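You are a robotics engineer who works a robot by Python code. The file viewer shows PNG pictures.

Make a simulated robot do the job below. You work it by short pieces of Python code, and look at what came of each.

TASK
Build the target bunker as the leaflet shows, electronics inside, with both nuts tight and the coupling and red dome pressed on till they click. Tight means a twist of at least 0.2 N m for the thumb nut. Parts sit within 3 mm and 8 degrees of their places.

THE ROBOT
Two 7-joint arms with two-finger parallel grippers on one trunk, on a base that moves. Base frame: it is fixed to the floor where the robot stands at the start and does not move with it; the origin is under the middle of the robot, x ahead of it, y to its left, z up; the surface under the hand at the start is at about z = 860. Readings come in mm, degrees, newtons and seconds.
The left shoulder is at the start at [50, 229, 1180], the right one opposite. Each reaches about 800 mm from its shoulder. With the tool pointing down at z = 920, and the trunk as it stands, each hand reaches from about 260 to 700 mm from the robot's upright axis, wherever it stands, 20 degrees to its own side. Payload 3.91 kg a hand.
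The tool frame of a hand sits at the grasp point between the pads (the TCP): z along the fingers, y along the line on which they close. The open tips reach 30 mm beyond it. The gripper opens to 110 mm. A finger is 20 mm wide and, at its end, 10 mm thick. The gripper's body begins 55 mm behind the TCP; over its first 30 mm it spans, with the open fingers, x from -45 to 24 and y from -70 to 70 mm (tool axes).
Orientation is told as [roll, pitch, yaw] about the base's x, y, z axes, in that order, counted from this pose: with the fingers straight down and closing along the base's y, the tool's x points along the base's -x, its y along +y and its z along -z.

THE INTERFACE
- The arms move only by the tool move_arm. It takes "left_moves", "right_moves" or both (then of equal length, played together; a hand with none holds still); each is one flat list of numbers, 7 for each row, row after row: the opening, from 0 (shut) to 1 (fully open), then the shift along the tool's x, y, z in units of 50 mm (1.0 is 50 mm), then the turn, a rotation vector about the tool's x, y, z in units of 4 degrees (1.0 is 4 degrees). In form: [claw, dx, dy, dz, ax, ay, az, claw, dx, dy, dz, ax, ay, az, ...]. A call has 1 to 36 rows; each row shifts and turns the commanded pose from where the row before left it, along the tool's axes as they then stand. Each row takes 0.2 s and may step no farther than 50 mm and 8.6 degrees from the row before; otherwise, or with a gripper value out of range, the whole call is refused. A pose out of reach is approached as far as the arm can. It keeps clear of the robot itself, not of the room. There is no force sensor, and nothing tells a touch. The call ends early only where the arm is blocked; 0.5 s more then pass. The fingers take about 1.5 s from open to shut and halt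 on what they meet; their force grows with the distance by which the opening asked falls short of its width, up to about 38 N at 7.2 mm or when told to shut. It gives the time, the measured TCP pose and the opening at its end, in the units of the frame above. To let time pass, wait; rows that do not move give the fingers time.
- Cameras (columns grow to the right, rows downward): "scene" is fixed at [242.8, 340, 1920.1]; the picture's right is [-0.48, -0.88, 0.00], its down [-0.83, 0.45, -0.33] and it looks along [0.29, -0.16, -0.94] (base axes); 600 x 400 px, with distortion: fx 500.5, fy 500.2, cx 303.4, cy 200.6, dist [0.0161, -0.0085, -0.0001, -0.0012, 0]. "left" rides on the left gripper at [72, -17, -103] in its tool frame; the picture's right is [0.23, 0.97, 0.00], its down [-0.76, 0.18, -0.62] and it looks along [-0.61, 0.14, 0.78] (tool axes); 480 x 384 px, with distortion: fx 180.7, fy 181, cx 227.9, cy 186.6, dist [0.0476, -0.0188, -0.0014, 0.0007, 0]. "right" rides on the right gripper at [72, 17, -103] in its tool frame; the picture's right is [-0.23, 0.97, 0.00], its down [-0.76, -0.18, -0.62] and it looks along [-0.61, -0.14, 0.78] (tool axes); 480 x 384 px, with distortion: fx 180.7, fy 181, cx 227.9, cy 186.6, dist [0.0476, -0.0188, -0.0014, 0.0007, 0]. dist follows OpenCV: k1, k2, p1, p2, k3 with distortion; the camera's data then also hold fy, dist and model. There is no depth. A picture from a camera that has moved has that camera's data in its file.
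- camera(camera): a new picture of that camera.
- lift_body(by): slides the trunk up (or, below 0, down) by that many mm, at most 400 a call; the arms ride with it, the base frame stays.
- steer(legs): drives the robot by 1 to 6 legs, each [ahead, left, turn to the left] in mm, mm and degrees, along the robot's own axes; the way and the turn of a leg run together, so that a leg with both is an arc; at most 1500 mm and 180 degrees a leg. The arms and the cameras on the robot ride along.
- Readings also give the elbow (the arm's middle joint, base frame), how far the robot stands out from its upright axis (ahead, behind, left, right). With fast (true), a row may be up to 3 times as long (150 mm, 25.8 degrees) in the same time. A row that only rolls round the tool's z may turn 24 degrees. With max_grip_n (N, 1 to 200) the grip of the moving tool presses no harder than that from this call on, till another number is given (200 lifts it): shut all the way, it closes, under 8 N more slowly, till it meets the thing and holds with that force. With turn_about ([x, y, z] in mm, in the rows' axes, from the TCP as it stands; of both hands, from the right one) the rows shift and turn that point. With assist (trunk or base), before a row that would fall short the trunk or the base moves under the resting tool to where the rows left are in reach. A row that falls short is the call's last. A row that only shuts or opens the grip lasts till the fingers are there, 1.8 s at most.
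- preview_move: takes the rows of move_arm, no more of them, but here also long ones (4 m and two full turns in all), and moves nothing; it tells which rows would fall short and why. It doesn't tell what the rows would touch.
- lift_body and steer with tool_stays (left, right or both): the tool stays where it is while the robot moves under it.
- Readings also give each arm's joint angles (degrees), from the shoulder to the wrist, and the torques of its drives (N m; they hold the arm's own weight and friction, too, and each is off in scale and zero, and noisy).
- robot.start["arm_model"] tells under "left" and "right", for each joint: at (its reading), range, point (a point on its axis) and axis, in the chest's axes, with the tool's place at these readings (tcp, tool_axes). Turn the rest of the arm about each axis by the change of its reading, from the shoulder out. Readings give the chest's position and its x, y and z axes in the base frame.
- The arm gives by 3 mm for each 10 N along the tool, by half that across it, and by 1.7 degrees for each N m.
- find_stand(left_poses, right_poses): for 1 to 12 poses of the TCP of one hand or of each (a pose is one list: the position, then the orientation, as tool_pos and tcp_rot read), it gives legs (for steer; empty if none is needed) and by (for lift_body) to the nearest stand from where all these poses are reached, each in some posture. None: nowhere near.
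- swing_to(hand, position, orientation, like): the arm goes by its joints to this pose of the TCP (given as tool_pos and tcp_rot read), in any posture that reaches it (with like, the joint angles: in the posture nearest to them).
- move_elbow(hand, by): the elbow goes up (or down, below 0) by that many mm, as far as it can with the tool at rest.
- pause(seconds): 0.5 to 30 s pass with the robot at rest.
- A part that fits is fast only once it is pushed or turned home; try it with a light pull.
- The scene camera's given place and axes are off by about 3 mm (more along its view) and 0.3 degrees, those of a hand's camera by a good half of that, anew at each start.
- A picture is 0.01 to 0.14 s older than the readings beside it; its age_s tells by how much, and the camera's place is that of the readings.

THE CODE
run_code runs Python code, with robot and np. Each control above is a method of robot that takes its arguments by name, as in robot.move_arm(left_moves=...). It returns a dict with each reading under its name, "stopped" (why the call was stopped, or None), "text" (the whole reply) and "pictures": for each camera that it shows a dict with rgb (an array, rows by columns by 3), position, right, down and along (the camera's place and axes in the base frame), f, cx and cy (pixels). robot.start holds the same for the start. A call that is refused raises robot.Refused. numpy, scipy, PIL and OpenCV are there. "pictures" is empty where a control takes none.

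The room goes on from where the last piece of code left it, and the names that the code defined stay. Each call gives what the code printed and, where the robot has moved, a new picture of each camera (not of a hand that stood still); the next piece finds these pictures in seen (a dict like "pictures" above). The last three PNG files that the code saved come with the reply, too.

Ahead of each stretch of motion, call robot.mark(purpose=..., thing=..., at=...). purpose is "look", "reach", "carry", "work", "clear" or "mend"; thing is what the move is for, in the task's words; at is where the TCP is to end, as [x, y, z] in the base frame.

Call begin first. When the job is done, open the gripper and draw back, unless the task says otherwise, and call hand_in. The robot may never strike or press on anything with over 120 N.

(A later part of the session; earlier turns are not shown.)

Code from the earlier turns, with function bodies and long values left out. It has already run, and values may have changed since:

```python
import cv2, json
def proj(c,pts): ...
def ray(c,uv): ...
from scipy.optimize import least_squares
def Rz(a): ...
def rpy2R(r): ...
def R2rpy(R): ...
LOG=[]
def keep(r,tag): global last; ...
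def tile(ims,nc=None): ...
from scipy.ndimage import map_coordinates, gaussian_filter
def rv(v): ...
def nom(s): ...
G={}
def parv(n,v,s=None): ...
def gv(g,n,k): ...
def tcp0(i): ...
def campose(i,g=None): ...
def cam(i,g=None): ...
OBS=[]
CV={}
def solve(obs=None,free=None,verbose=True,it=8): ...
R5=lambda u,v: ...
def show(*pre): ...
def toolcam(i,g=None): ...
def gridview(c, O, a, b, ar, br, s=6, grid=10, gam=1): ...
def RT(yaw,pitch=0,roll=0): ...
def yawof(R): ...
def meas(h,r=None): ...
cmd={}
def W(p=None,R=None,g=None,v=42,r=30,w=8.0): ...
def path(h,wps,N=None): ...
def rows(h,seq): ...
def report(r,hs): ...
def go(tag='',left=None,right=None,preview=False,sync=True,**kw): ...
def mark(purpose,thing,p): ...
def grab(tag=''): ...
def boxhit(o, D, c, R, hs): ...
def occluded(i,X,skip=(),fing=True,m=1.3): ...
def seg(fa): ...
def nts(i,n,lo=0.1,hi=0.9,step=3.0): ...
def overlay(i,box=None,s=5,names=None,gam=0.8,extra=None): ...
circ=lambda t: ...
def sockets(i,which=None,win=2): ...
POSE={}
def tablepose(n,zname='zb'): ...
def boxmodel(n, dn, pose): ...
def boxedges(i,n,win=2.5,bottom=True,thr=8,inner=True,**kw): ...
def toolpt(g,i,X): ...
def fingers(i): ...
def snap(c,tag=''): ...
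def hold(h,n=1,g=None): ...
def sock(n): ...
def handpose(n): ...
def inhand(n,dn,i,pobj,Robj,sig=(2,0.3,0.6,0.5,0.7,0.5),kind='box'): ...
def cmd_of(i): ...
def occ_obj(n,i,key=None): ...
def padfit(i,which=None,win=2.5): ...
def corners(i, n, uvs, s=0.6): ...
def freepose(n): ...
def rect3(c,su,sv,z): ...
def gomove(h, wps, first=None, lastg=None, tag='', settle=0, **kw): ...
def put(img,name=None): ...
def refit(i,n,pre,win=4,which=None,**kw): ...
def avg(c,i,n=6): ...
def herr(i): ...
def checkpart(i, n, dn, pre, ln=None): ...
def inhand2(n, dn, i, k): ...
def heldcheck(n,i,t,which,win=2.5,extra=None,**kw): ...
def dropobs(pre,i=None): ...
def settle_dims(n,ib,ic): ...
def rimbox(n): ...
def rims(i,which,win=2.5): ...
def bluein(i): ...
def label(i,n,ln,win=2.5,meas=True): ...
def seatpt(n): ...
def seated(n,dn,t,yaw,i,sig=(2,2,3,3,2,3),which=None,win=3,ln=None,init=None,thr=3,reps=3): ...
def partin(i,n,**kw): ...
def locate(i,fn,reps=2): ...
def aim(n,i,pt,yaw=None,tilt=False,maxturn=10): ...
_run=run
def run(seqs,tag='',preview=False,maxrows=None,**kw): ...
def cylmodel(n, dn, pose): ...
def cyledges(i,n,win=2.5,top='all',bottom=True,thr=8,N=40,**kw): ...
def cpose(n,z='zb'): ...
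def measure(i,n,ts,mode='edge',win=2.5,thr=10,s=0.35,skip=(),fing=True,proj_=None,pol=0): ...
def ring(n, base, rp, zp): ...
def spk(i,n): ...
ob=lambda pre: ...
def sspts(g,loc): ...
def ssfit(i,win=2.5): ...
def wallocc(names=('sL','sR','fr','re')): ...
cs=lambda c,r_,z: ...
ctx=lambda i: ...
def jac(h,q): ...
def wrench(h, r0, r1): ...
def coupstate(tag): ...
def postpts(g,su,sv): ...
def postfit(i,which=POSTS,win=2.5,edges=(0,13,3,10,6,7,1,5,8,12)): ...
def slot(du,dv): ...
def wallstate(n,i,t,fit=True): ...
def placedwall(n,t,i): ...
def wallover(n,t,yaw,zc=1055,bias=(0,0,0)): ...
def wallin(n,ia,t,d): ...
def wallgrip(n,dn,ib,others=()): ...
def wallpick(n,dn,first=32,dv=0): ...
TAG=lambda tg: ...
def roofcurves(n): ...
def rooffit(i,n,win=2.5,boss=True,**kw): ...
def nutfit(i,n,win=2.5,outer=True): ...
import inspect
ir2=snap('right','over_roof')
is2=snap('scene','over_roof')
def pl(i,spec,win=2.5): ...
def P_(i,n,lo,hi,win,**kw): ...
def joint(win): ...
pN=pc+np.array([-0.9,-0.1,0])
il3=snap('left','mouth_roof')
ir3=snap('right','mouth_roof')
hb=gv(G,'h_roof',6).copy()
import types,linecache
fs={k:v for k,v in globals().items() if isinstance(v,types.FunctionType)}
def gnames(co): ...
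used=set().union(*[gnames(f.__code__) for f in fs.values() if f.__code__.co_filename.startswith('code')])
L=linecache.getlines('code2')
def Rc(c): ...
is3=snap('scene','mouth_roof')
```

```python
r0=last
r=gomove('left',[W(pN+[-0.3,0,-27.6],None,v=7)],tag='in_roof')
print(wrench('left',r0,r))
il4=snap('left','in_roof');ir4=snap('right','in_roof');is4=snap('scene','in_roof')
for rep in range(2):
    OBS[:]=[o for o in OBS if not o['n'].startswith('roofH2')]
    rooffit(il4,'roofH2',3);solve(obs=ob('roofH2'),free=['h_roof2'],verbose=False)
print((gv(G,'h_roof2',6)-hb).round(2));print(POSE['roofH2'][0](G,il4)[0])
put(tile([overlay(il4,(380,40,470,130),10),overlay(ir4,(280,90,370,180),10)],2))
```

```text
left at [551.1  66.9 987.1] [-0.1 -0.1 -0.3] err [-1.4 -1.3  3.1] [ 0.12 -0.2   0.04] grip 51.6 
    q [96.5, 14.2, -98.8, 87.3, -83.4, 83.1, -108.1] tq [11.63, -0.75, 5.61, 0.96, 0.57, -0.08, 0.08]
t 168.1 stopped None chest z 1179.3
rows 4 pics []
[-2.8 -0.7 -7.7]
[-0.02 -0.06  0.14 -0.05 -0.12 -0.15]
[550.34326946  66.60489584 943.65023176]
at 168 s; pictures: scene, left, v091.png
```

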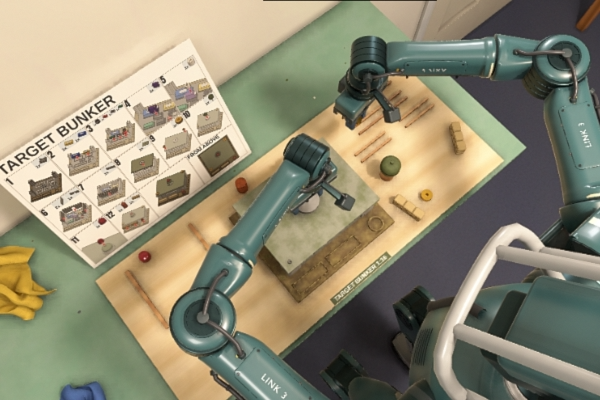

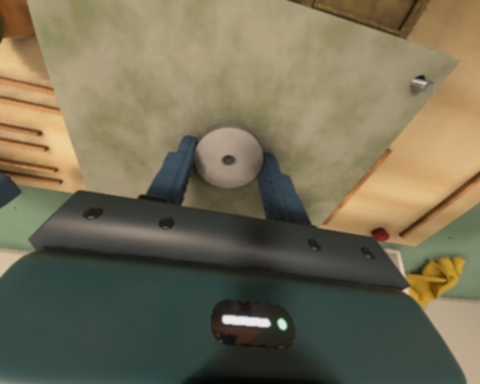

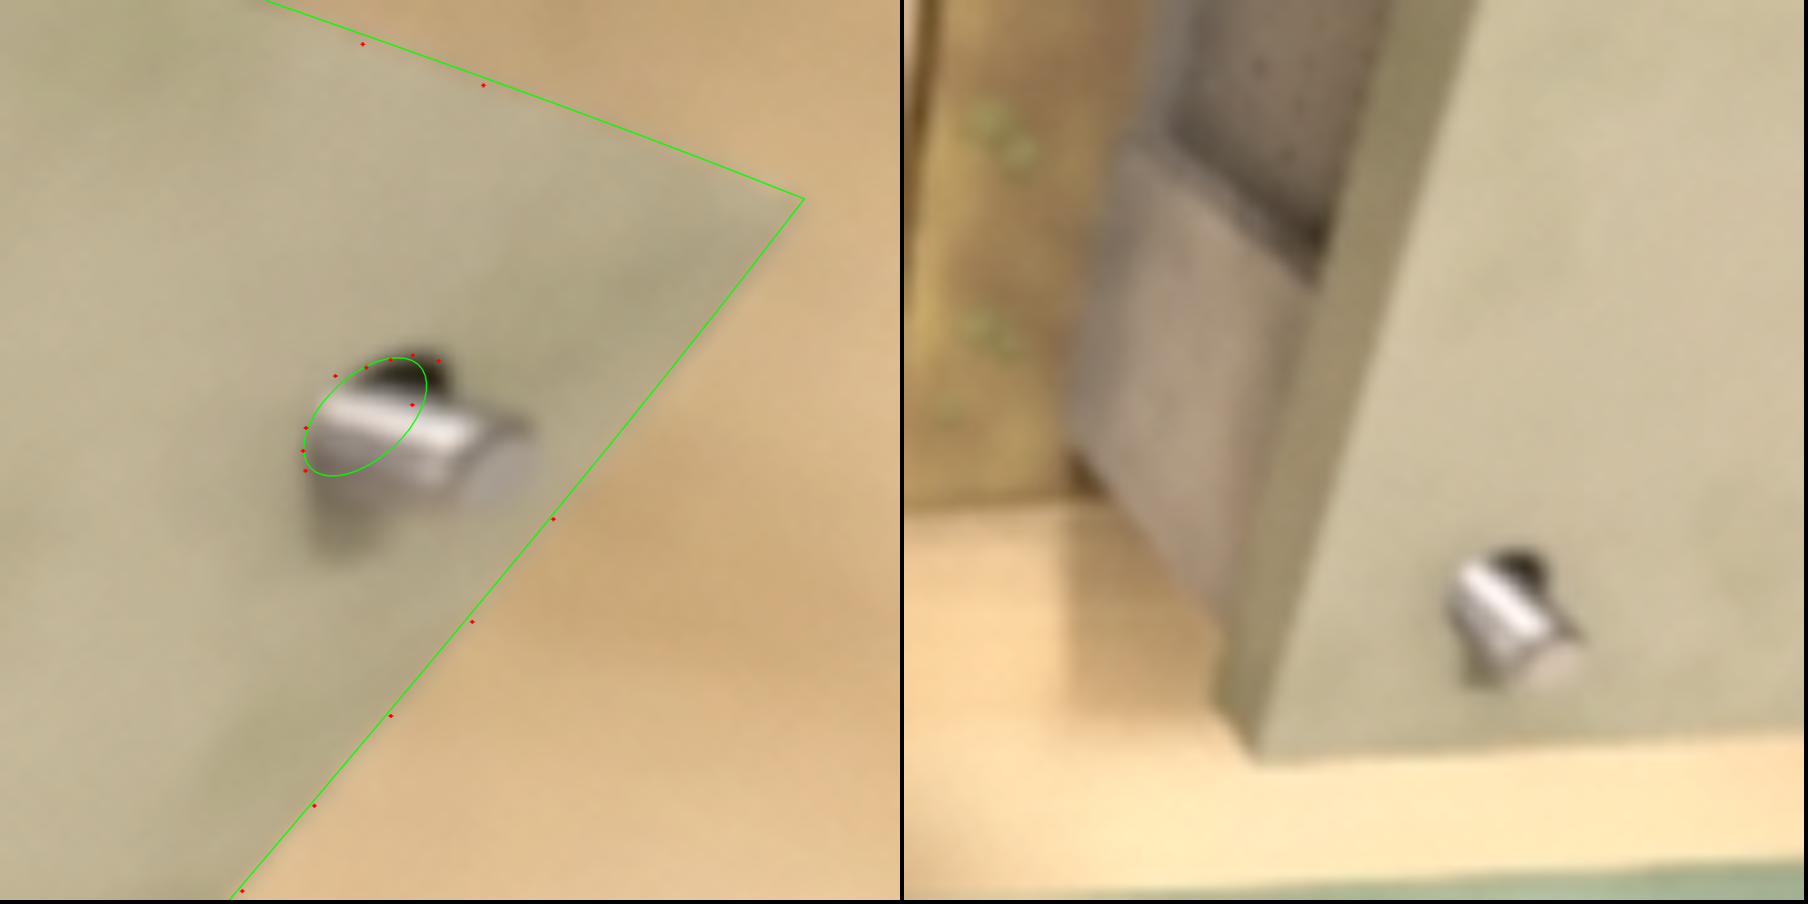

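```python
def crop(i,X,half,S=330,gam=0.8,names=None,extra=None):
    c=cam(i);uv=proj(c,X)[0]
    if not np.isfinite(uv).all(): return None
    d=np.linalg.norm(np.array(X)-c['position']);h=int(np.ceil(half/d*c['f']*(1+((uv-[c['cx'],c['cy']])**2).sum()/c['f']**2)**0.75))
    Hh,Ww=c['rgb'].shape[:2];x,y=int(round(uv[0])),int(round(uv[1]))
    if x<0 or y<0 or x>=Ww or y>=Hh: return None
    x0=min(max(0,x-h),Ww-2*h);y0=min(max(0,y-h),Hh-2*h)
    if x0<0 or y0<0: return None
    s=S/(2*h);im=overlay(i,(x0,y0,x0+2*h,y0+2*h),s,names=names,gam=gam,extra=extra);im=cv2.resize(im,(S,S))
    cv2.putText(im,f'{i} {x0},{y0} x{s:.1f}',(3,14),0,0.45,(255,0,255),1);return im
def views(X,minres=0.0):
    out=[]
    for i in range(len(LOG)):
        c=cam(i);uv=proj(c,X)[0];Hh,Ww=c['rgb'].shape[:2]
        if np.isfinite(uv).all() and 3<uv[0]<Ww-3 and 3<uv[1]<Hh-3 and not occluded(i,np.array([X],float))[0]:
            out.append((round(c['f']/((np.array(X)-c['position'])@c['along']),2),i))
    return sorted(out,reverse=True)
print(views([692,390,876]));print(views([505,-130,920]))
ims=[crop(i,[692,390,876],26) for r_,i in views([692,390,876])[:18]];put(tile([x for x in ims if x is not None],6))
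ims=[crop(i,[505,-130,908],50) for r_,i in views([505,-130,920])[:24]];put(tile([x for x in ims if x is not None],6))
```

```text
[(np.float64(0.94), 26), (np.float64(0.89), 68), (np.float64(0.63), 71), (np.float64(0.62), 70), (np.float64(0.53), 104), (np.float64(0.51), 101), (np.float64(0.5), 98), (np.float64(0.5), 4), (np.float64(0.47), 106), (np.float64(0.47), 103), (np.float64(0.47), 100), (np.float64(0.47), 95), (np.float64(0.47), 42), (np.float64(0.47), 6), (np.float64(0.47), 3), (np.float64(0.47), 0), (np.float64(0.44), 5), (np.float64(0.41), 2)]
[(np.float64(1.66), 7), (np.float64(1.61), 45), (np.float64(1.61), 44), (np.float64(1.51), 43), (np.float64(1.51), 40), (np.float64(1.4), 85), (np.float64(1.39), 75), (np.float64(1.39), 74), (np.float64(1.37), 77), (np.float64(1.24), 48), (np.float64(1.14), 54), (np.float64(1.12), 39), (np.float64(1.12), 38), (np.float64(1.11), 73), (np.float64(0.99), 37), (np.float64(0.97), 76), (np.float64(0.85), 51), (np.float64(0.66), 2), (np.float64(0.64), 4), (np.float64(0.56), 1), (np.float64(0.46), 106), (np.float64(0.46), 103), (np.float64(0.46), 100), (np.float64(0.46), 95), (np.float64(0.46), 42), (np.float64(0.46), 6), (np.float64(0.46), 3), (np.float64(0.46), 0)]
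at 168 s; pictures: v092.png, v093.png
```

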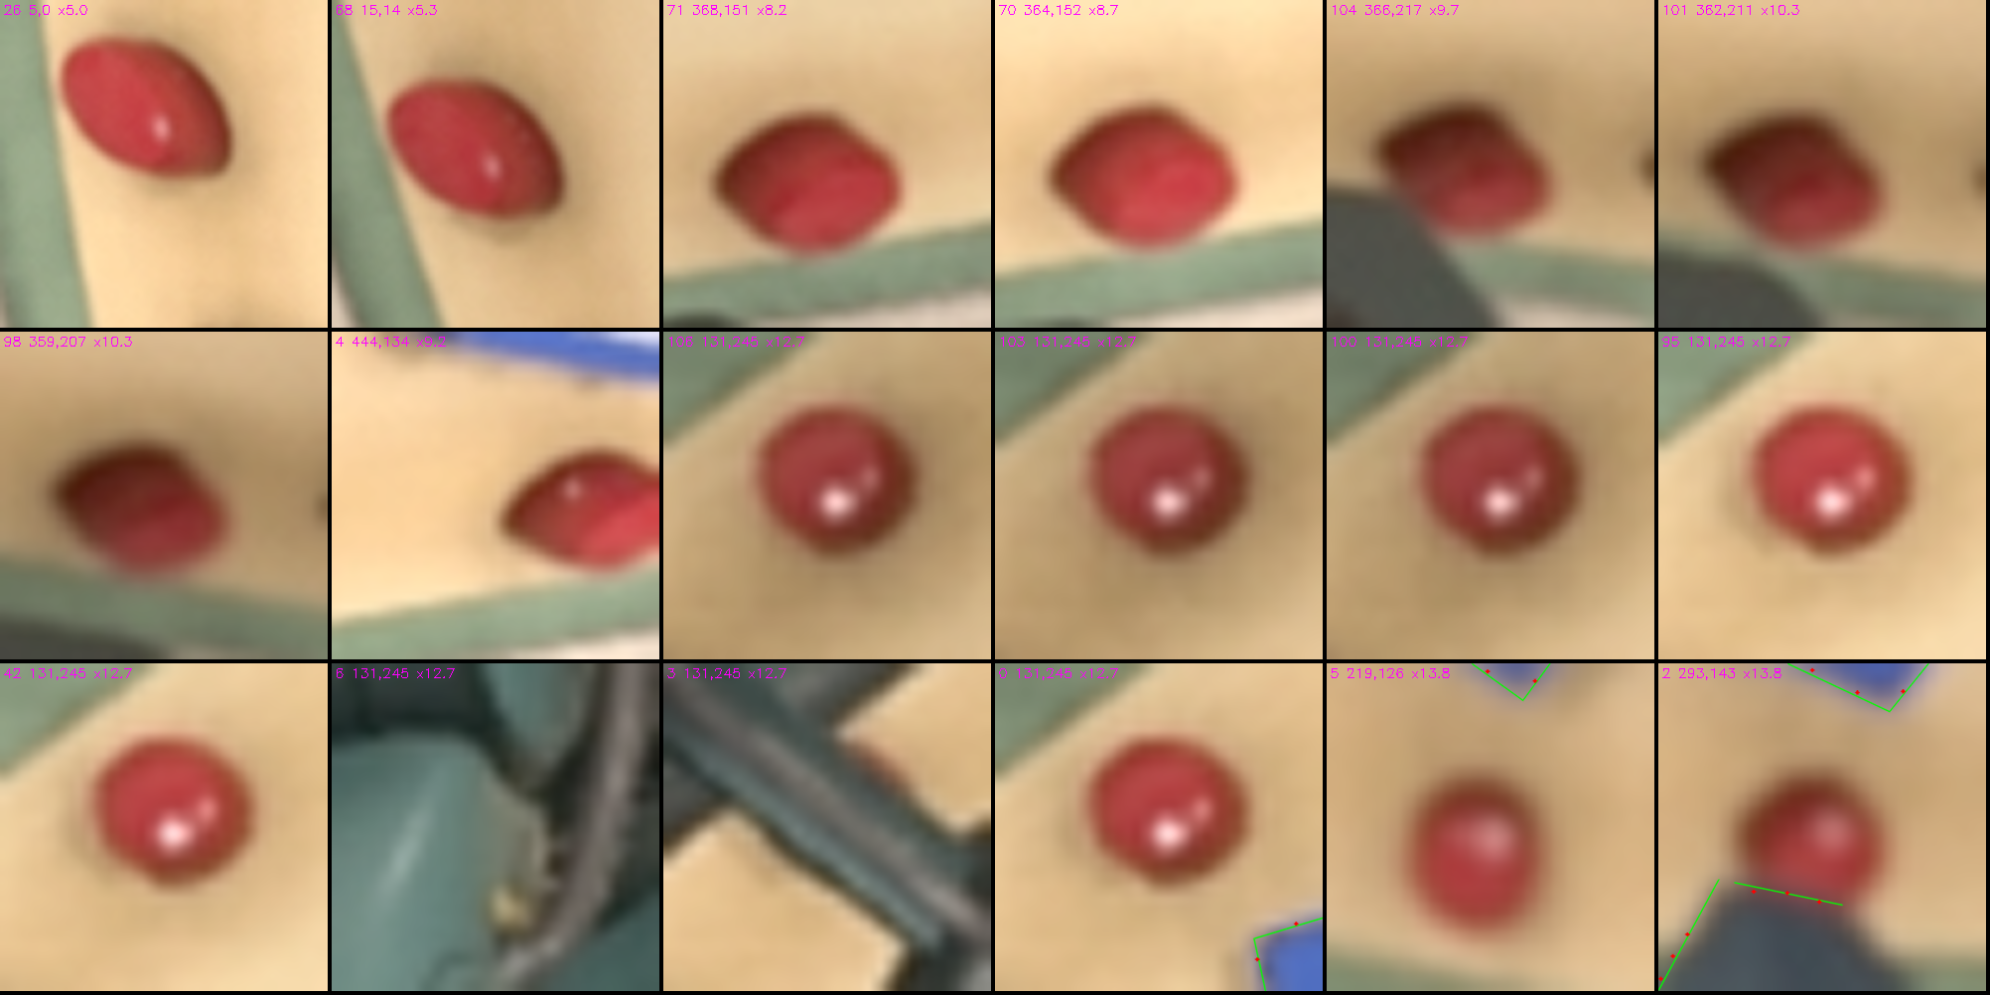

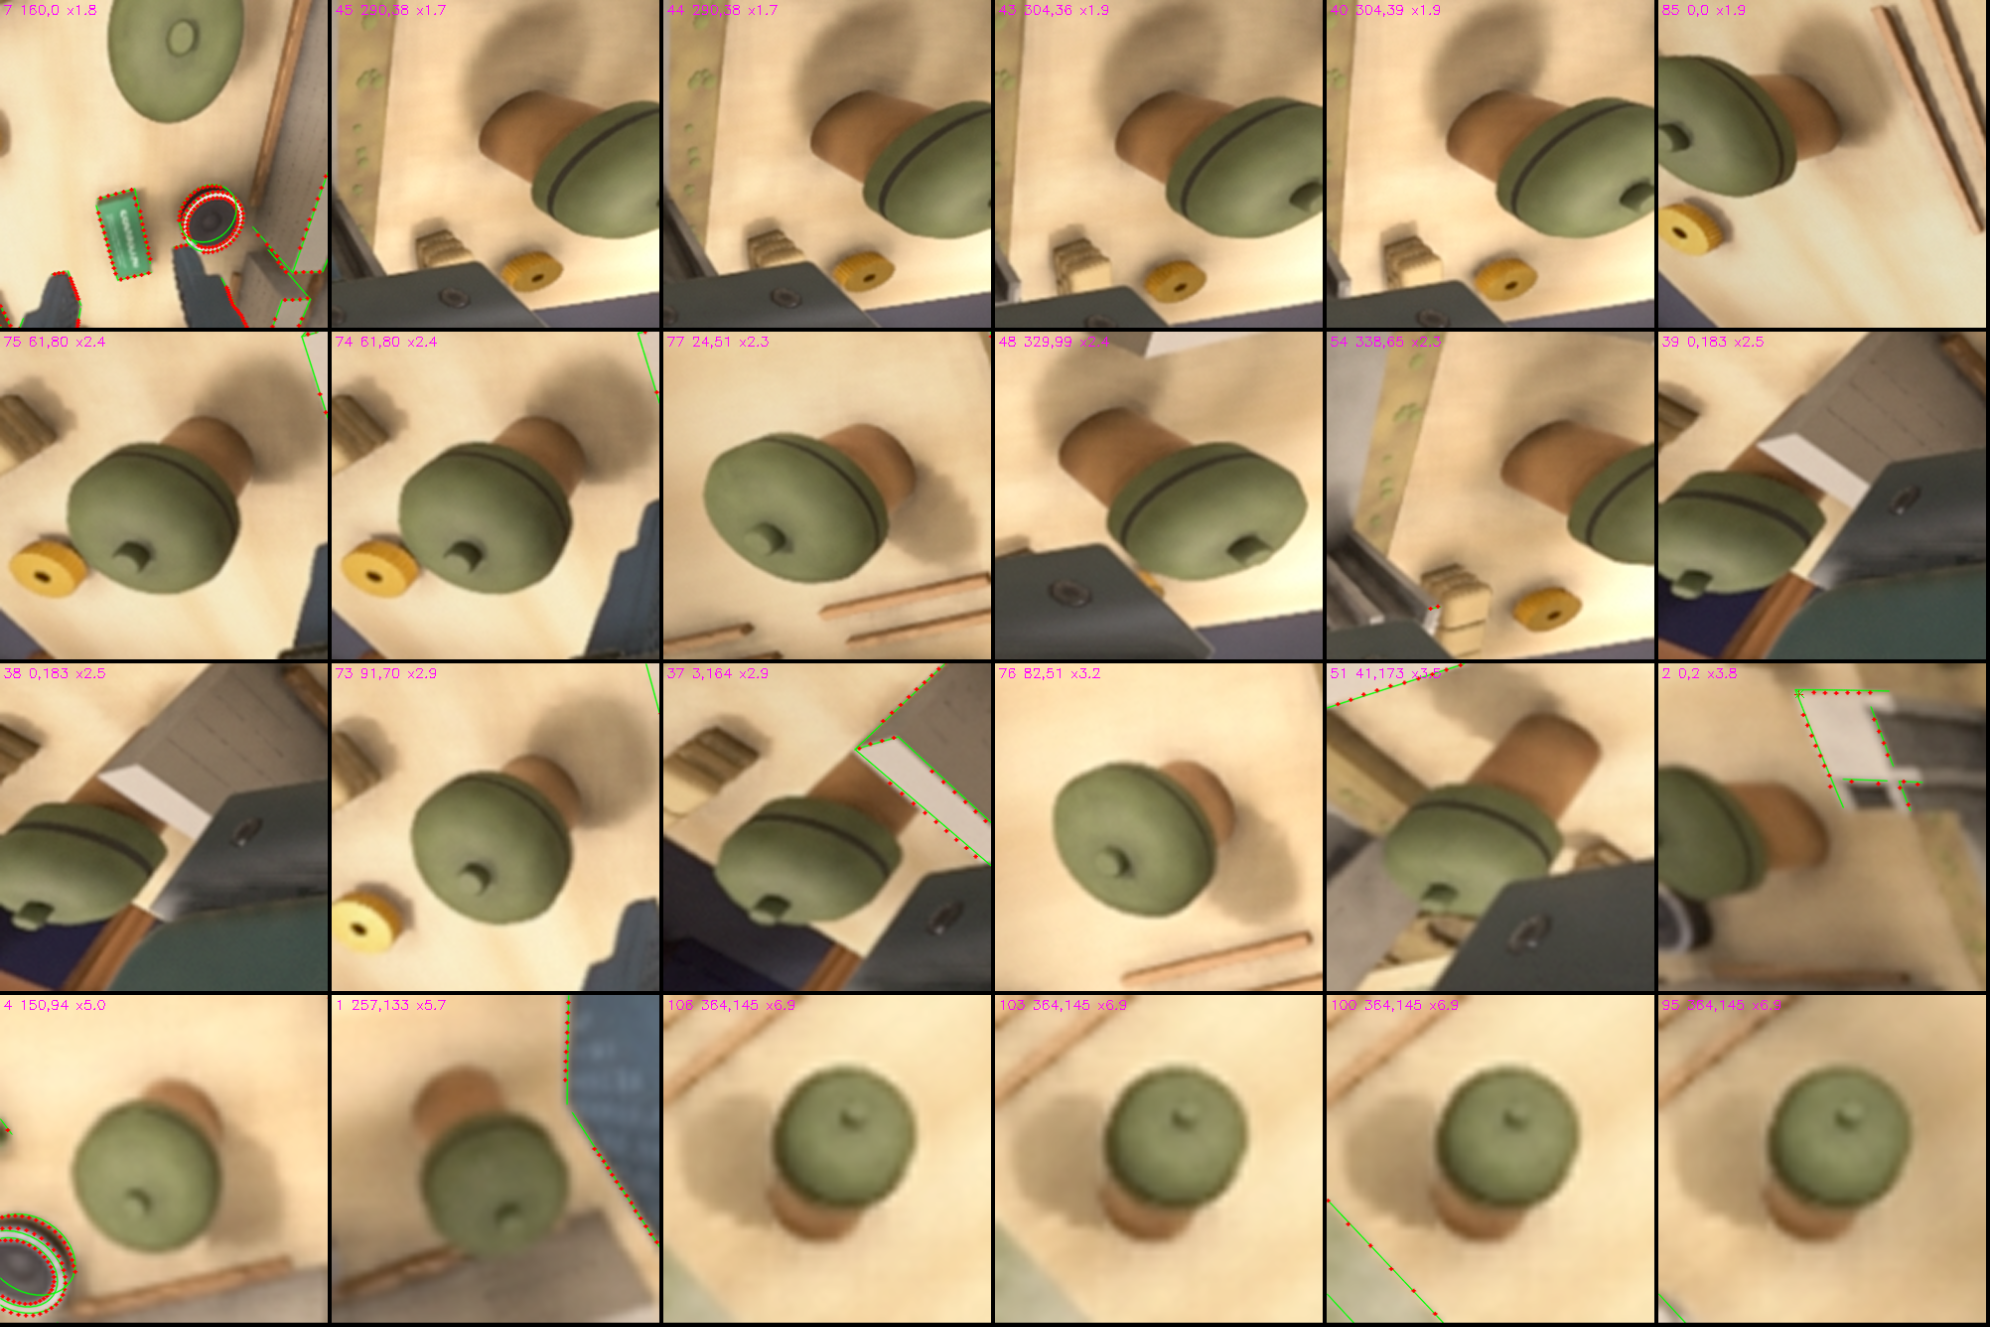

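```python
def contour(i,X,half,score,thr=None,U=6,step=10,ok=None,seedpt=None):
    c=cam(i);uv=proj(c,X)[0];d=(np.array(X)-c['position'])@c['along'];h=int(half/d*c['f']*(1+((uv-[c['cx'],c['cy']])**2).sum()/c['f']**2)**0.5)+3
    Hh,Ww=c['rgb'].shape[:2];x0,y0,x1,y1=max(0,int(uv[0])-h),max(0,int(uv[1])-h),min(Ww,int(uv[0])+h),min(Hh,int(uv[1])+h)
    im=cv2.resize(cv2.GaussianBlur(c['rgb'][y0:y1,x0:x1].astype(np.float32),(0,0),0.4),None,fx=U,fy=U,interpolation=cv2.INTER_CUBIC)
    m=(score(im)>0).astype(np.uint8);cs_,_=cv2.findContours(m,cv2.RETR_EXTERNAL,cv2.CHAIN_APPROX_NONE)
    s=((uv-[x0,y0]+.5)*U-.5);cs_=[k for k in cs_ if len(k)>40]
    k=max(cs_,key=lambda k:cv2.pointPolygonTest(k,(float(s[0]),float(s[1])),True))[:,0].astype(float)
    ks=gaussian_filter(k,(8,0),mode='wrap');t=np.roll(ks,-3,0)-np.roll(ks,3,0);t/=np.linalg.norm(t,axis=1,keepdims=True)+1e-9
    good=(k[:,0]>U)&(k[:,1]>U)&(k[:,0]<m.shape[1]-U)&(k[:,1]<m.shape[0]-U)
    a=(ks+.5)/U-.5+[x0,y0];nr=np.c_[-t[:,1],t[:,0]];a,nr=a[good][::step],nr[good][::step]
    # move each point to the strongest edge near it
    full=c['rgb'].astype(np.float32);kk=np.arange(-3,3.01,.25);out=[]
    for q,n_ in zip(a,nr):
        Q=(q+kk[:,None,None]*n_+np.array([-.7,0,.7])[None,:,None]*np.array([n_[1],-n_[0]])).astype(np.float32)
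        pr=cv2.remap(full,Q[...,0],Q[...,1],cv2.INTER_CUBIC,borderMode=cv2.BORDER_REPLICATE).mean(1);gm=np.linalg.norm(gaussian_filter(pr,(1.6,0),order=(1,0)),axis=1)
        j=np.argmax(gm*(abs(kk)<=1.3))
        if abs(kk[j])>1.2 or gm[j]<1.2: continue
        out.append(q+n_*(kk[j]+.25*.5*(gm[j-1]-gm[j+1])/(gm[j-1]-2*gm[j]+gm[j+1]-1e-9)))
    return np.array(out).reshape(-1,2)
def sdprof(r,z,prof):
    # signed distance to a profile (points from the bottom's rim up to the top, r>=0)
    Pp=np.array(prof,float);Pp=np.r_[[[-5,Pp[0,1]]],Pp,[[-5,Pp[-1,1]]]];A=Pp[:-1];D=Pp[1:]-A;Q=np.stack([r,z],-1)[...,None,:]-A
    t=np.clip((Q*D).sum(-1)/((D*D).sum(-1)+1e-12),0,1);d=np.linalg.norm(Q-t[...,None]*D,axis=-1).min(-1)
    y0=A[:,1];y1=Pp[1:,1];zz=z[...,None];cr=((y0<=zz)!=(y1<=zz))&(r[...,None]<A[:,0]+(zz-y0)/np.where(abs(D[:,1])<1e-9,1e-9,D[:,1])*D[:,0])
    return np.where(cr.sum(-1)%2==1,-d,d)
def raymin(o,V,p,R,prof,L=45):
    o=(o-p)@R;V=V@R;zc=(prof[0][1]+prof[-1][1])/2;t0=(np.array([0,0,zc])-o)@V.T;w=L
    for rep in range(3):
        T=t0[:,None]+np.linspace(-w,w,25);X=o+T[...,None]*V[:,None];d=sdprof(np.hypot(X[...,0],X[...,1]),X[...,2],prof);j=d.argmin(1);t0=T[np.arange(len(j)),j];w=w/10
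    return d.min(1)
def profcurves(p,R,prof): return [(circ(np.linspace(0,1,50))*r_+[0,0,z_])@R.T+p for r_,z_ in prof if r_>0.2]
def cap(R,z1,z2,n=7,rt=0.,e=1.): a=np.linspace(0,np.pi/2,n);return [[rt+(R-rt)*abs(np.cos(x))**e,z1+(z2-z1)*np.sin(x)**e] for x in a]
redsc=lambda im:im[...,0]-1.75*im[...,1]-8
DD={i:contour(i,[692,390,876],24,redsc) for i in (26,68,70,71,98,101,0,95,5)}
domeprof=lambda x:[[x[0],0]]+cap(x[0],x[1],x[2])
def resd(x): return np.concatenate([raymin(cam(i)['position'],ray(cam(i),u),np.array([x[0],x[1],G['zb']]),np.eye(3),domeprof(x[2:]),25) for i,u in DD.items()])
s_=least_squares(resd,[692,390,12,8,19],loss='soft_l1',f_scale=0.5,diff_step=None,x_scale=1,jac='3-point');xd=s_.x;print(xd.round(2),np.median(abs(s_.fun)))
def dots(i,U): 
    c=cam(i);return [np.array([c['position']+v*100,c['position']+v*100+c['right']*12/c['f']]) for v in ray(c,U)]
ims=[crop(i,[692,390,876],26,extra=profcurves(np.array([xd[0],xd[1],G['zb']]),np.eye(3),domeprof(xd[2:]))[::2]+dots(i,u)) for i,u in DD.items()];put(tile(ims,5))
```

```text
[696.16 388.18  11.35  12.25  19.07] 0.2654303993778781
at 168 s; pictures: v094.png
```

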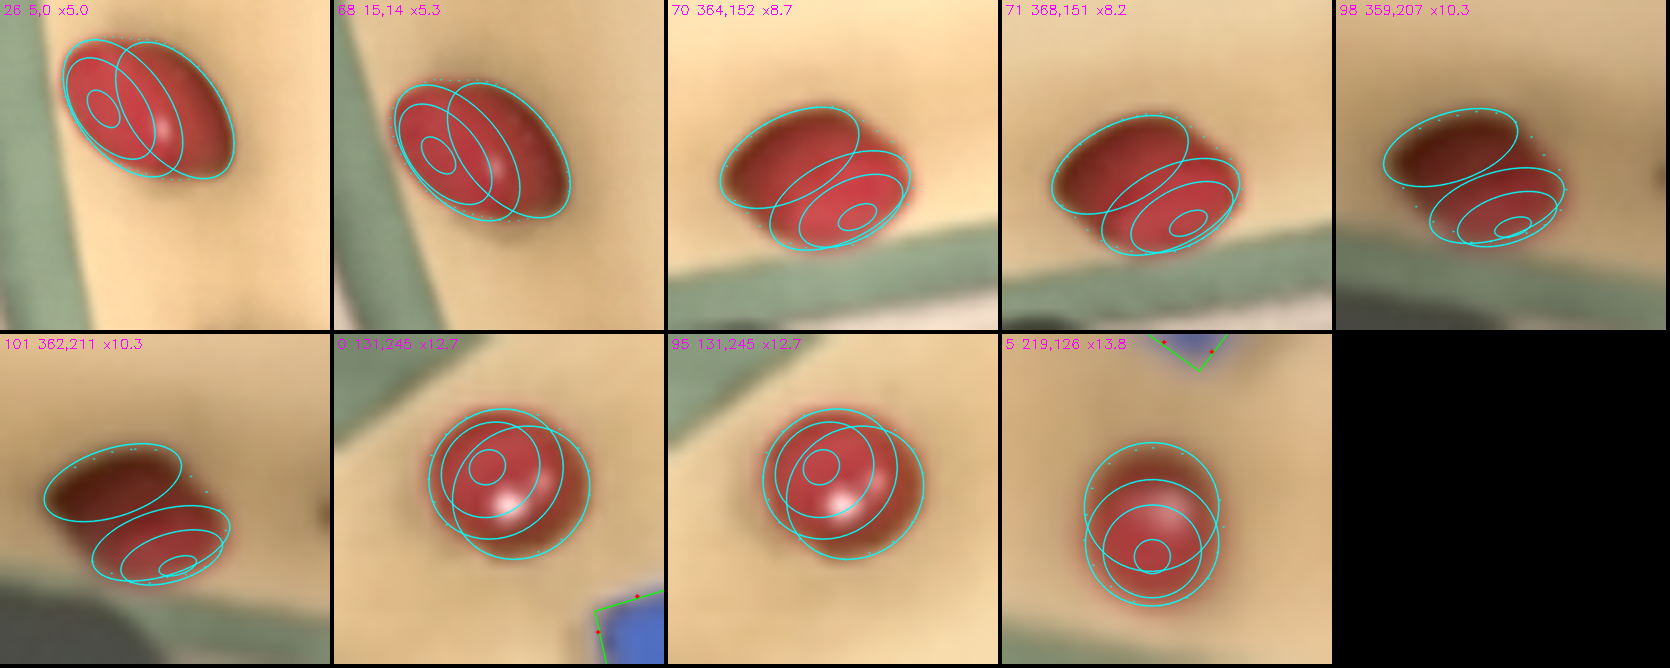

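```python
grsc=lambda im:np.minimum(im[...,1]-0.9*im[...,0]-0.0*im[...,2],170-im[...,0]+0*im[...,1])
for i in (7,43,74,77,48,73,76,4,95): 
    c=cam(i);uv=proj(c,[505,-130,920])[0].round().astype(int);print(i,c['rgb'][uv[1],uv[0]],end='; ')
TD={i:contour(i,[505,-130,920],45,grsc,step=14) for i in (7,43,85,74,77,48,73,76,4,95)}
def turprof(x): # R,z0,z1,z2,rp,z3,e
    return [[x[0],x[1]]]+cap(x[0],x[2],x[3],8,x[4],x[6])+[[x[4],x[5]]]
def rest(x): return np.concatenate([raymin(cam(i)['position'],ray(cam(i),u),np.array([x[0],x[1],0]),np.eye(3),turprof(x[2:]),40) for i,u in TD.items()]+[[(x[6]-3.8)*0.5,(x[7]-x[5]-7)*0.1,(x[8]-1)*1]])
s_=least_squares(rest,[505,-130,23,903,913,930,3.8,937,1.],loss='soft_l1',f_scale=0.4,diff_step=1e-5,x_scale=1);xt=s_.x;print(xt.round(2),np.median(abs(s_.fun)))
def pc2(p,prof): return profcurves(p,np.eye(3),[prof[k] for k in (0,1,-2,-1)])
ims=[crop(i,[505,-130,915],42,S=390,extra=pc2(np.array([xt[0],xt[1],0]),turprof(xt[2:]))+dots(i,u)) for i,u in TD.items()];put(tile([x for x in ims if x is not None],5))
```

```text
7 [106 105  66]; 43 [108 106  63]; 74 [114 112  74]; 77 [120 120  76]; 48 [101  99  58]; 73 [128 124  81]; 76 [140 138  88]; 4 [137 136  85]; 95 [124 125  79]; code106:32: RuntimeWarning: divide by zero encountered in scalar power
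  def cap(R,z1,z2,n=7,rt=0.,e=1.): a=np.linspace(0,np.pi/2,n);return [[rt+(R-rt)*abs(np.cos(x))**e,z1+(z2-z1)*np.sin(x)**e] for x in a]
code106:32: RuntimeWarning: overflow encountered in scalar power
  def cap(R,z1,z2,n=7,rt=0.,e=1.): a=np.linspace(0,np.pi/2,n);return [[rt+(R-rt)*abs(np.cos(x))**e,z1+(z2-z1)*np.sin(x)**e] for x in a]
code106:23: RuntimeWarning: invalid value encountered in divide
  t=np.clip((Q*D).sum(-1)/((D*D).sum(-1)+1e-12),0,1);d=np.linalg.norm(Q-t[...,None]*D,axis=-1).min(-1)
code106:24: RuntimeWarning: invalid value encountered in divide
  y0=A[:,1];y1=Pp[1:,1];zz=z[...,None];cr=((y0<=zz)!=(y1<=zz))&(r[...,None]<A[:,0]+(zz-y0)/np.where(abs(D[:,1])<1e-9,1e-9,D[:,1])*D[:,0])
code106:24: RuntimeWarning: invalid value encountered in add
  y0=A[:,1];y1=Pp[1:,1];zz=z[...,None];cr=((y0<=zz)!=(y1<=zz))&(r[...,None]<A[:,0]+(zz-y0)/np.where(abs(D[:,1])<1e-9,1e-9,D[:,1])*D[:,0])
code106:23: RuntimeWarning: overflow encountered in multiply
  t=np.clip((Q*D).sum(-1)/((D*D).sum(-1)+1e-12),0,1);d=np.linalg.norm(Q-t[...,None]*D,axis=-1).min(-1)
[ 505.15 -130.58   22.45  903.18  913.03  930.05    3.82  937.02    0.  ] 1.557699139932581
at 168 s; pictures: v095.png
```

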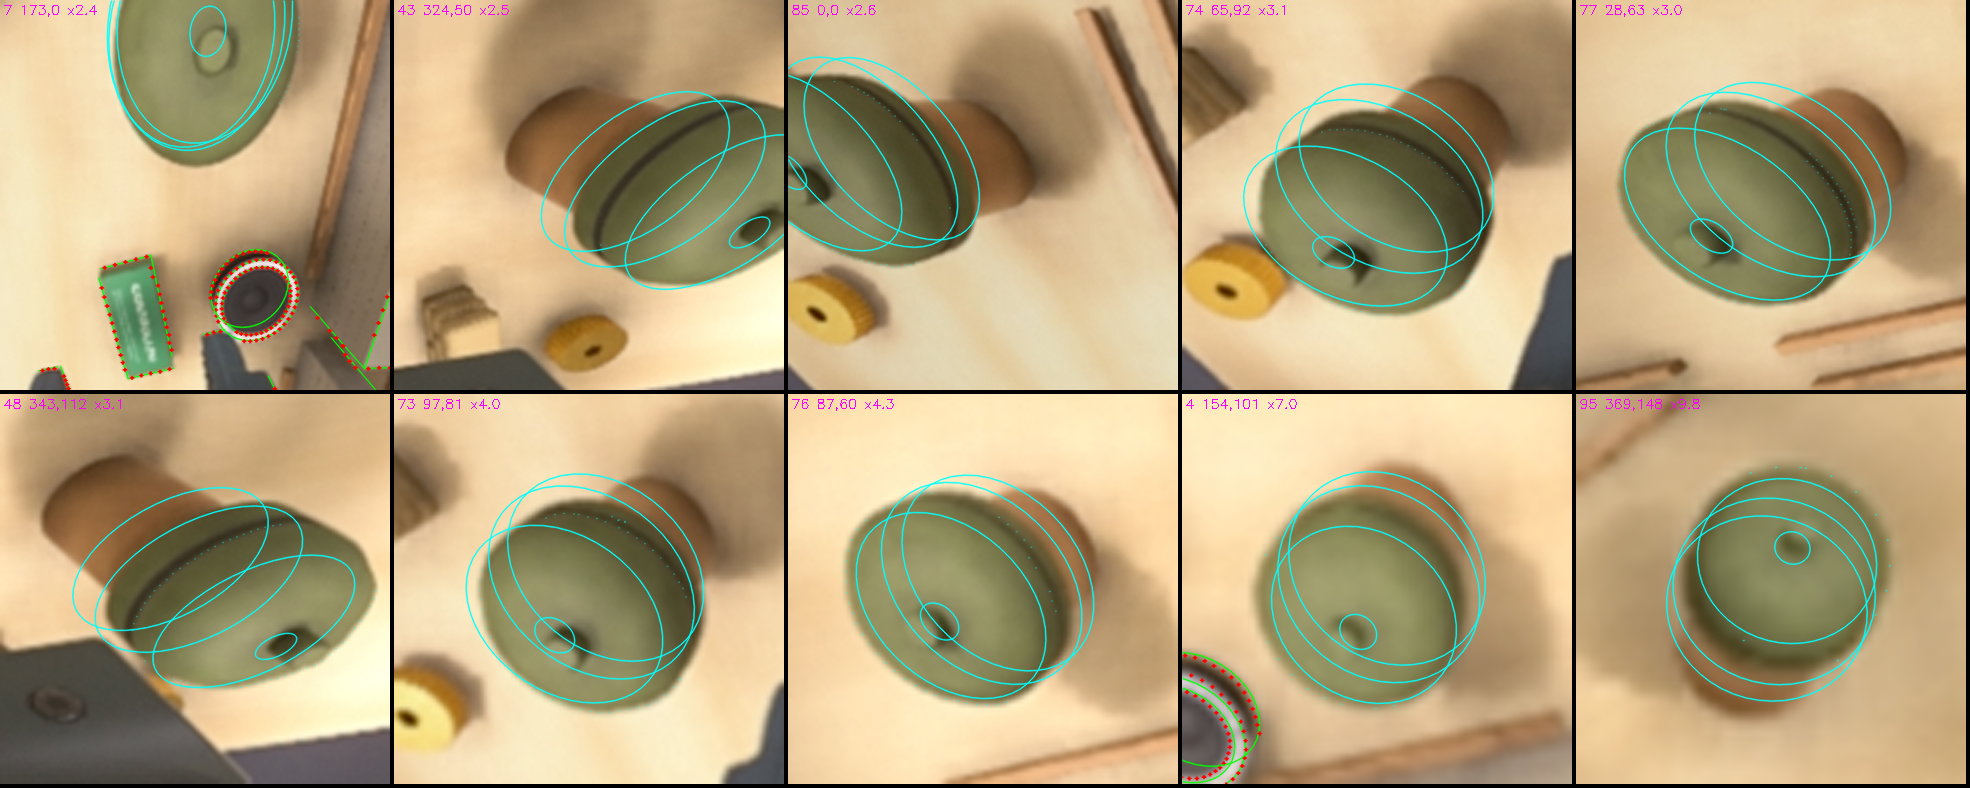

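```python
def grsc(im):
    m=((im[...,1]-0.88*im[...,0]>0)&(im[...,0]<175)&(im[...,2]<0.8*im[...,1]))|((im[...,0]<65)&(im[...,2]<im[...,0]))
    m=cv2.morphologyEx(m.astype(np.uint8),cv2.MORPH_CLOSE,cv2.getStructuringElement(cv2.MORPH_ELLIPSE,(25,25)))
    return cv2.morphologyEx(m,cv2.MORPH_OPEN,cv2.getStructuringElement(cv2.MORPH_ELLIPSE,(13,13)))-0.5
TD={i:contour(i,[507,-130,928],42,grsc,step=16) for i in (7,43,85,74,77,48,73,76,4,95,51)}
def turprof(x): # R,z1,z2,rp,z3
    return [[x[0],0]]+cap(x[0],x[1],x[2],8,x[3])+[[x[3],x[4]]]
def tpose(x): return np.array(x[:3]),rv([x[3],x[4],0])
def rest(x): return np.concatenate([raymin(cam(i)['position'],ray(cam(i),u),*tpose(x),turprof(x[5:]),40) for i,u in TD.items()]+[[(x[8]-3.8)*0.5,(x[9]-x[7]-7)*0.1,x[3]*.2,x[4]*.2]])
s_=least_squares(rest,[507,-130,916,0,0,23,9,22,3.8,29],loss='soft_l1',f_scale=0.4,x_scale=1);xt=s_.x;print(xt.round(2),np.median(abs(s_.fun)))
def pc2(pR,prof): return profcurves(*pR,[prof[k] for k in (0,1,-2,-1)])
ims=[crop(i,[507,-130,925],40,S=480,extra=pc2(tpose(xt),turprof(xt[5:]))+dots(i,u)) for i,u in TD.items()];put(tile([x for x in ims if x is not None],4))
```

```text
[ 5.0603e+02 -1.3381e+02  9.1081e+02 -9.1000e-01  1.0200e+00  2.2060e+01
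  1.1540e+01  2.6310e+01  5.0700e+00  3.5100e+01] 0.26173407109400487
at 168 s; pictures: v096.png
```

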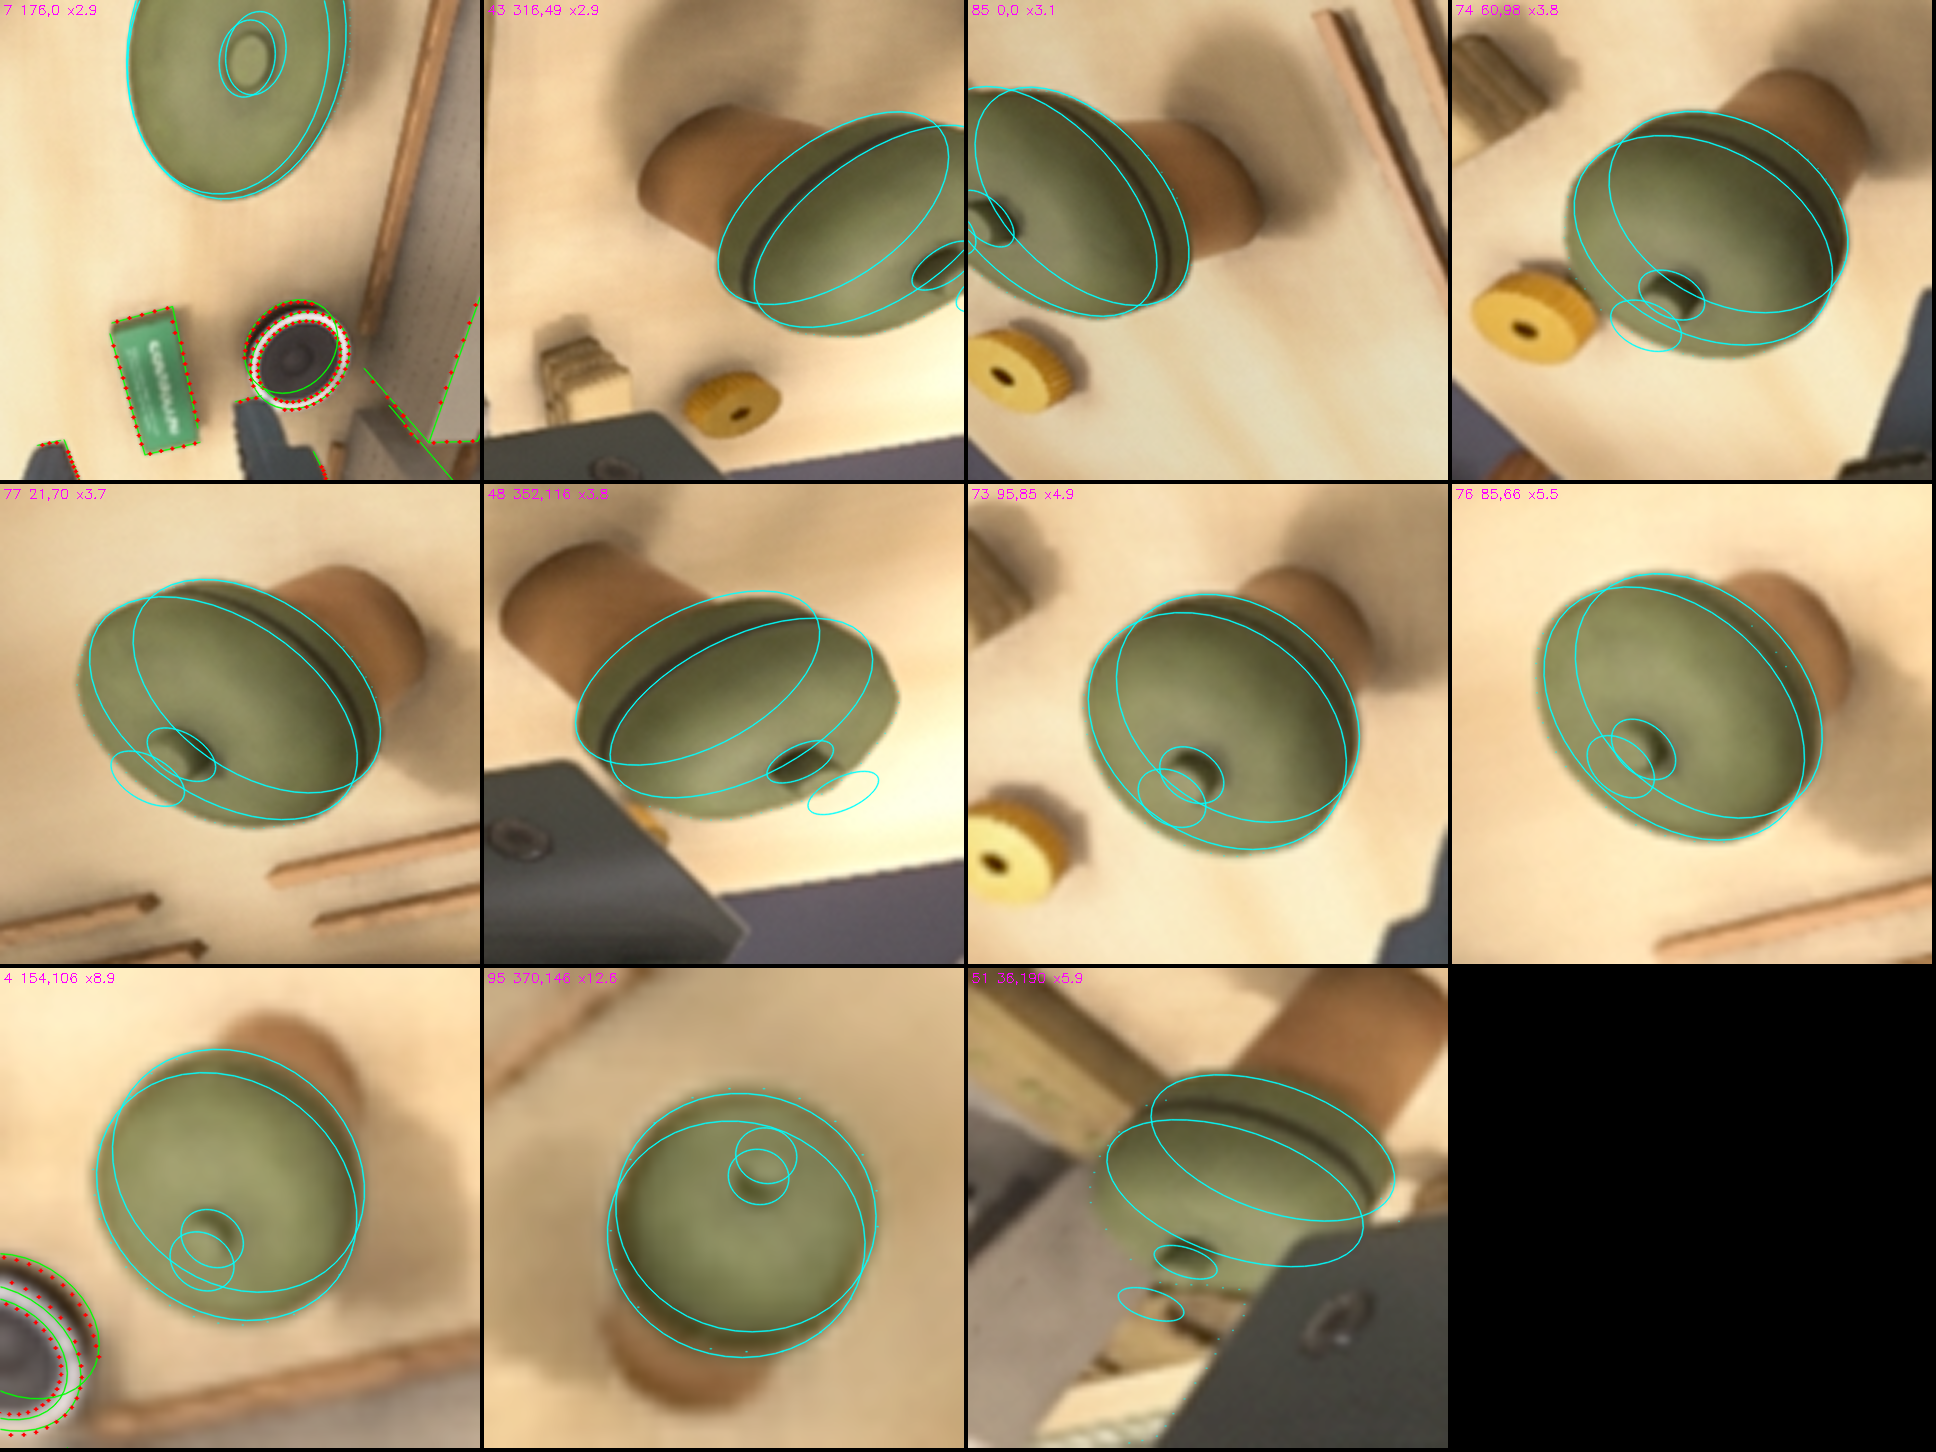

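```python
pq,Rq,_=cmd['left']
mark('clear','roof',pq+[0,0,30])
r=run({'left':[(pq+[0,0,1.5],Rq,68/110)]},'rel_roof')
ir5=snap('right','rel_roof')
# the roof as it lies, and the stud, from the right picture
parv('z_roof',[550.8,66.7,942.8,0,0,-0.25],[1,1,0.5,0.05,0.05,0.3]);boxmodel('roofI','d_roof',freepose('z_roof'));roofcurves('roofI')
parv(f'i{ir5}_',[0]*6,[0.65]*3+[0.08]*3)
for k in range(6): G[f'i{ir5}_{k}']=G[f'i{ir2}_{k}']
pS,RS=aim('nBH',ir2,[624.8,-37.7,969.0]);RS=RS@Rz(-25);print(pS,R2rpy(RS))
sl=path('left',[W(pq+[0,4,34],None,68,v=25,r=14),W([672,330,1005],RT(0),42,v=48,r=60),W([698,389.6,932],RT(0),42,v=36)])
sr=hold('right',3)+path('right',[W([626,-112,pS[2]+9],None,v=25,r=12),W([pS[0],pS[1],pS[2]+9],RS,v=26,r=7),W(pS,RS,v=9)])
print(len(sl),len(sr))
for k in range(min(len(sl),len(sr))): print(sl[k][0].round(0),sr[k][0].round(0))
```

```text
left at [550.1  65.4 987.1] [-0.3  0.  -0.4] err [-2.4 -2.7  1.6] [-0.08 -0.1  -0.06] grip 67.4 
    q [96.5, 14.2, -98.7, 87.4, -83.3, 82.9, -108.2] tq [12.94, 0.81, 4.79, -0.18, -0.02, 0.36, 0.0]
t 168.9 stopped None chest z 1179.1
rows 1 pics []
[ 628.27797879  -35.99646476 1001.74406522] [ 0.44239325  0.05646483 35.00021799]
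11 10
[552.  70. 998.] [ 625. -128.  990.]
[ 559.   87. 1017.] [ 625. -128.  990.]
[ 579.  130. 1015.] [ 625. -128.  990.]
[ 599.  173. 1013.] [ 625. -121.  999.]
[ 619.  216. 1011.] [ 626. -105. 1010.]
[ 639.  260. 1009.] [ 627.  -83. 1011.]
[ 659.  303. 1003.] [ 627.  -62. 1011.]
[675. 338. 987.] [ 628.  -41. 1011.]
[687. 363. 964.] [ 628.  -36. 1005.]
[694. 381. 943.] [ 628.  -36. 1002.]
at 169 s; pictures: scene, left
```

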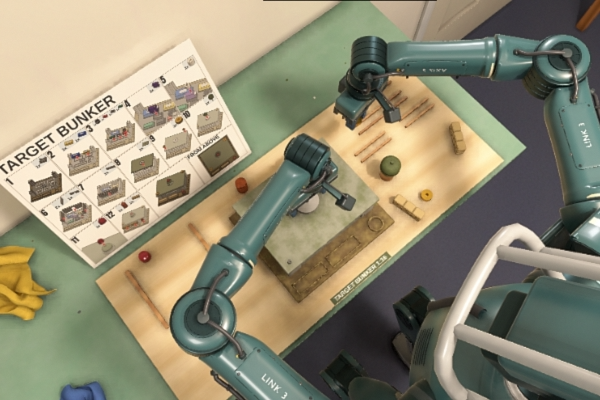

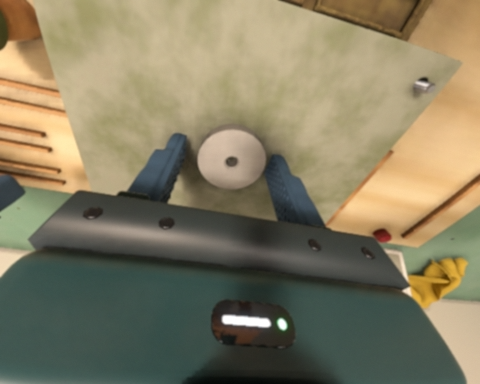

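```python
sl=path('left',[W(pq+[0,2,36],None,68,v=24,r=10),W([672,330,1005],RT(0),42,v=48,r=60),W([698,389.6,932],RT(0),42,v=36)])
sr=hold('right',3)+path('right',[W([626,-112,pS[2]+9],None,v=25,r=12),W([pS[0],pS[1],pS[2]+9],RS,v=26,r=7),W(pS,RS,v=9)])
mark('carry','thumb nut',pS)
r=run({'left':sl,'right':sr},'over_sB')
ir6=snap('right','over_sB');il6=snap('left','pre_dome');is6=snap('scene','over_sB');print(ir5,ir6,il6,is6)
def stud(n):
    CV[n+'_top']=lambda g,t,i:circ(np.asarray(t))*g['stud_0']+[g[n+'0'],g[n+'1'],g['stud_1']]
parv('stud_',[2,965.5,3],[0.3,0.5,0.2]);parv('sBR',[624.8,-37.7],[0.5,0.5]);parv('sFL',[477.2,171.4],[0.5,0.5]);stud('sBR');stud('sFL')
nm=[k for k in CV if k.startswith('roofI_t')]+['sBR_top','roofIhBR','roofIboss']
put(tile([overlay(ir5,(240,60,400,190),6,names=nm),overlay(ir6,(160,80,320,210),6,names=nm)],2))
```

```text
left at [699.7 388.1 932.7] [-0.1  0.1 -0.1] err [ 1.7 -1.5  0.7] [-0.1  0.1 -0.1] grip 41.4 
    q [87.9, 33.7, -98.9, 48.6, -84.4, 81.4, -165.6] tq [16.79, 0.14, 4.65, -0.03, -0.02, -0.06, 0.0]
right at [ 625.4  -36.9 1001.5] [ 0.3 -0.2 35. ] err [-2.8 -0.9 -0.2] [ 0.03 -0.29 -0.  ] grip 24.0 
    q [97.9, 21.8, -100.2, 76.1, -80.9, 84.5, -161.8] tq [14.7, -0.15, 5.63, -1.48, 0.01, 0.01, 0.05]
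t 172.0 stopped None chest z 1179.1
rows 12 pics []
107 108 109 110
at 172 s; pictures: scene, right, left, v097.png
```

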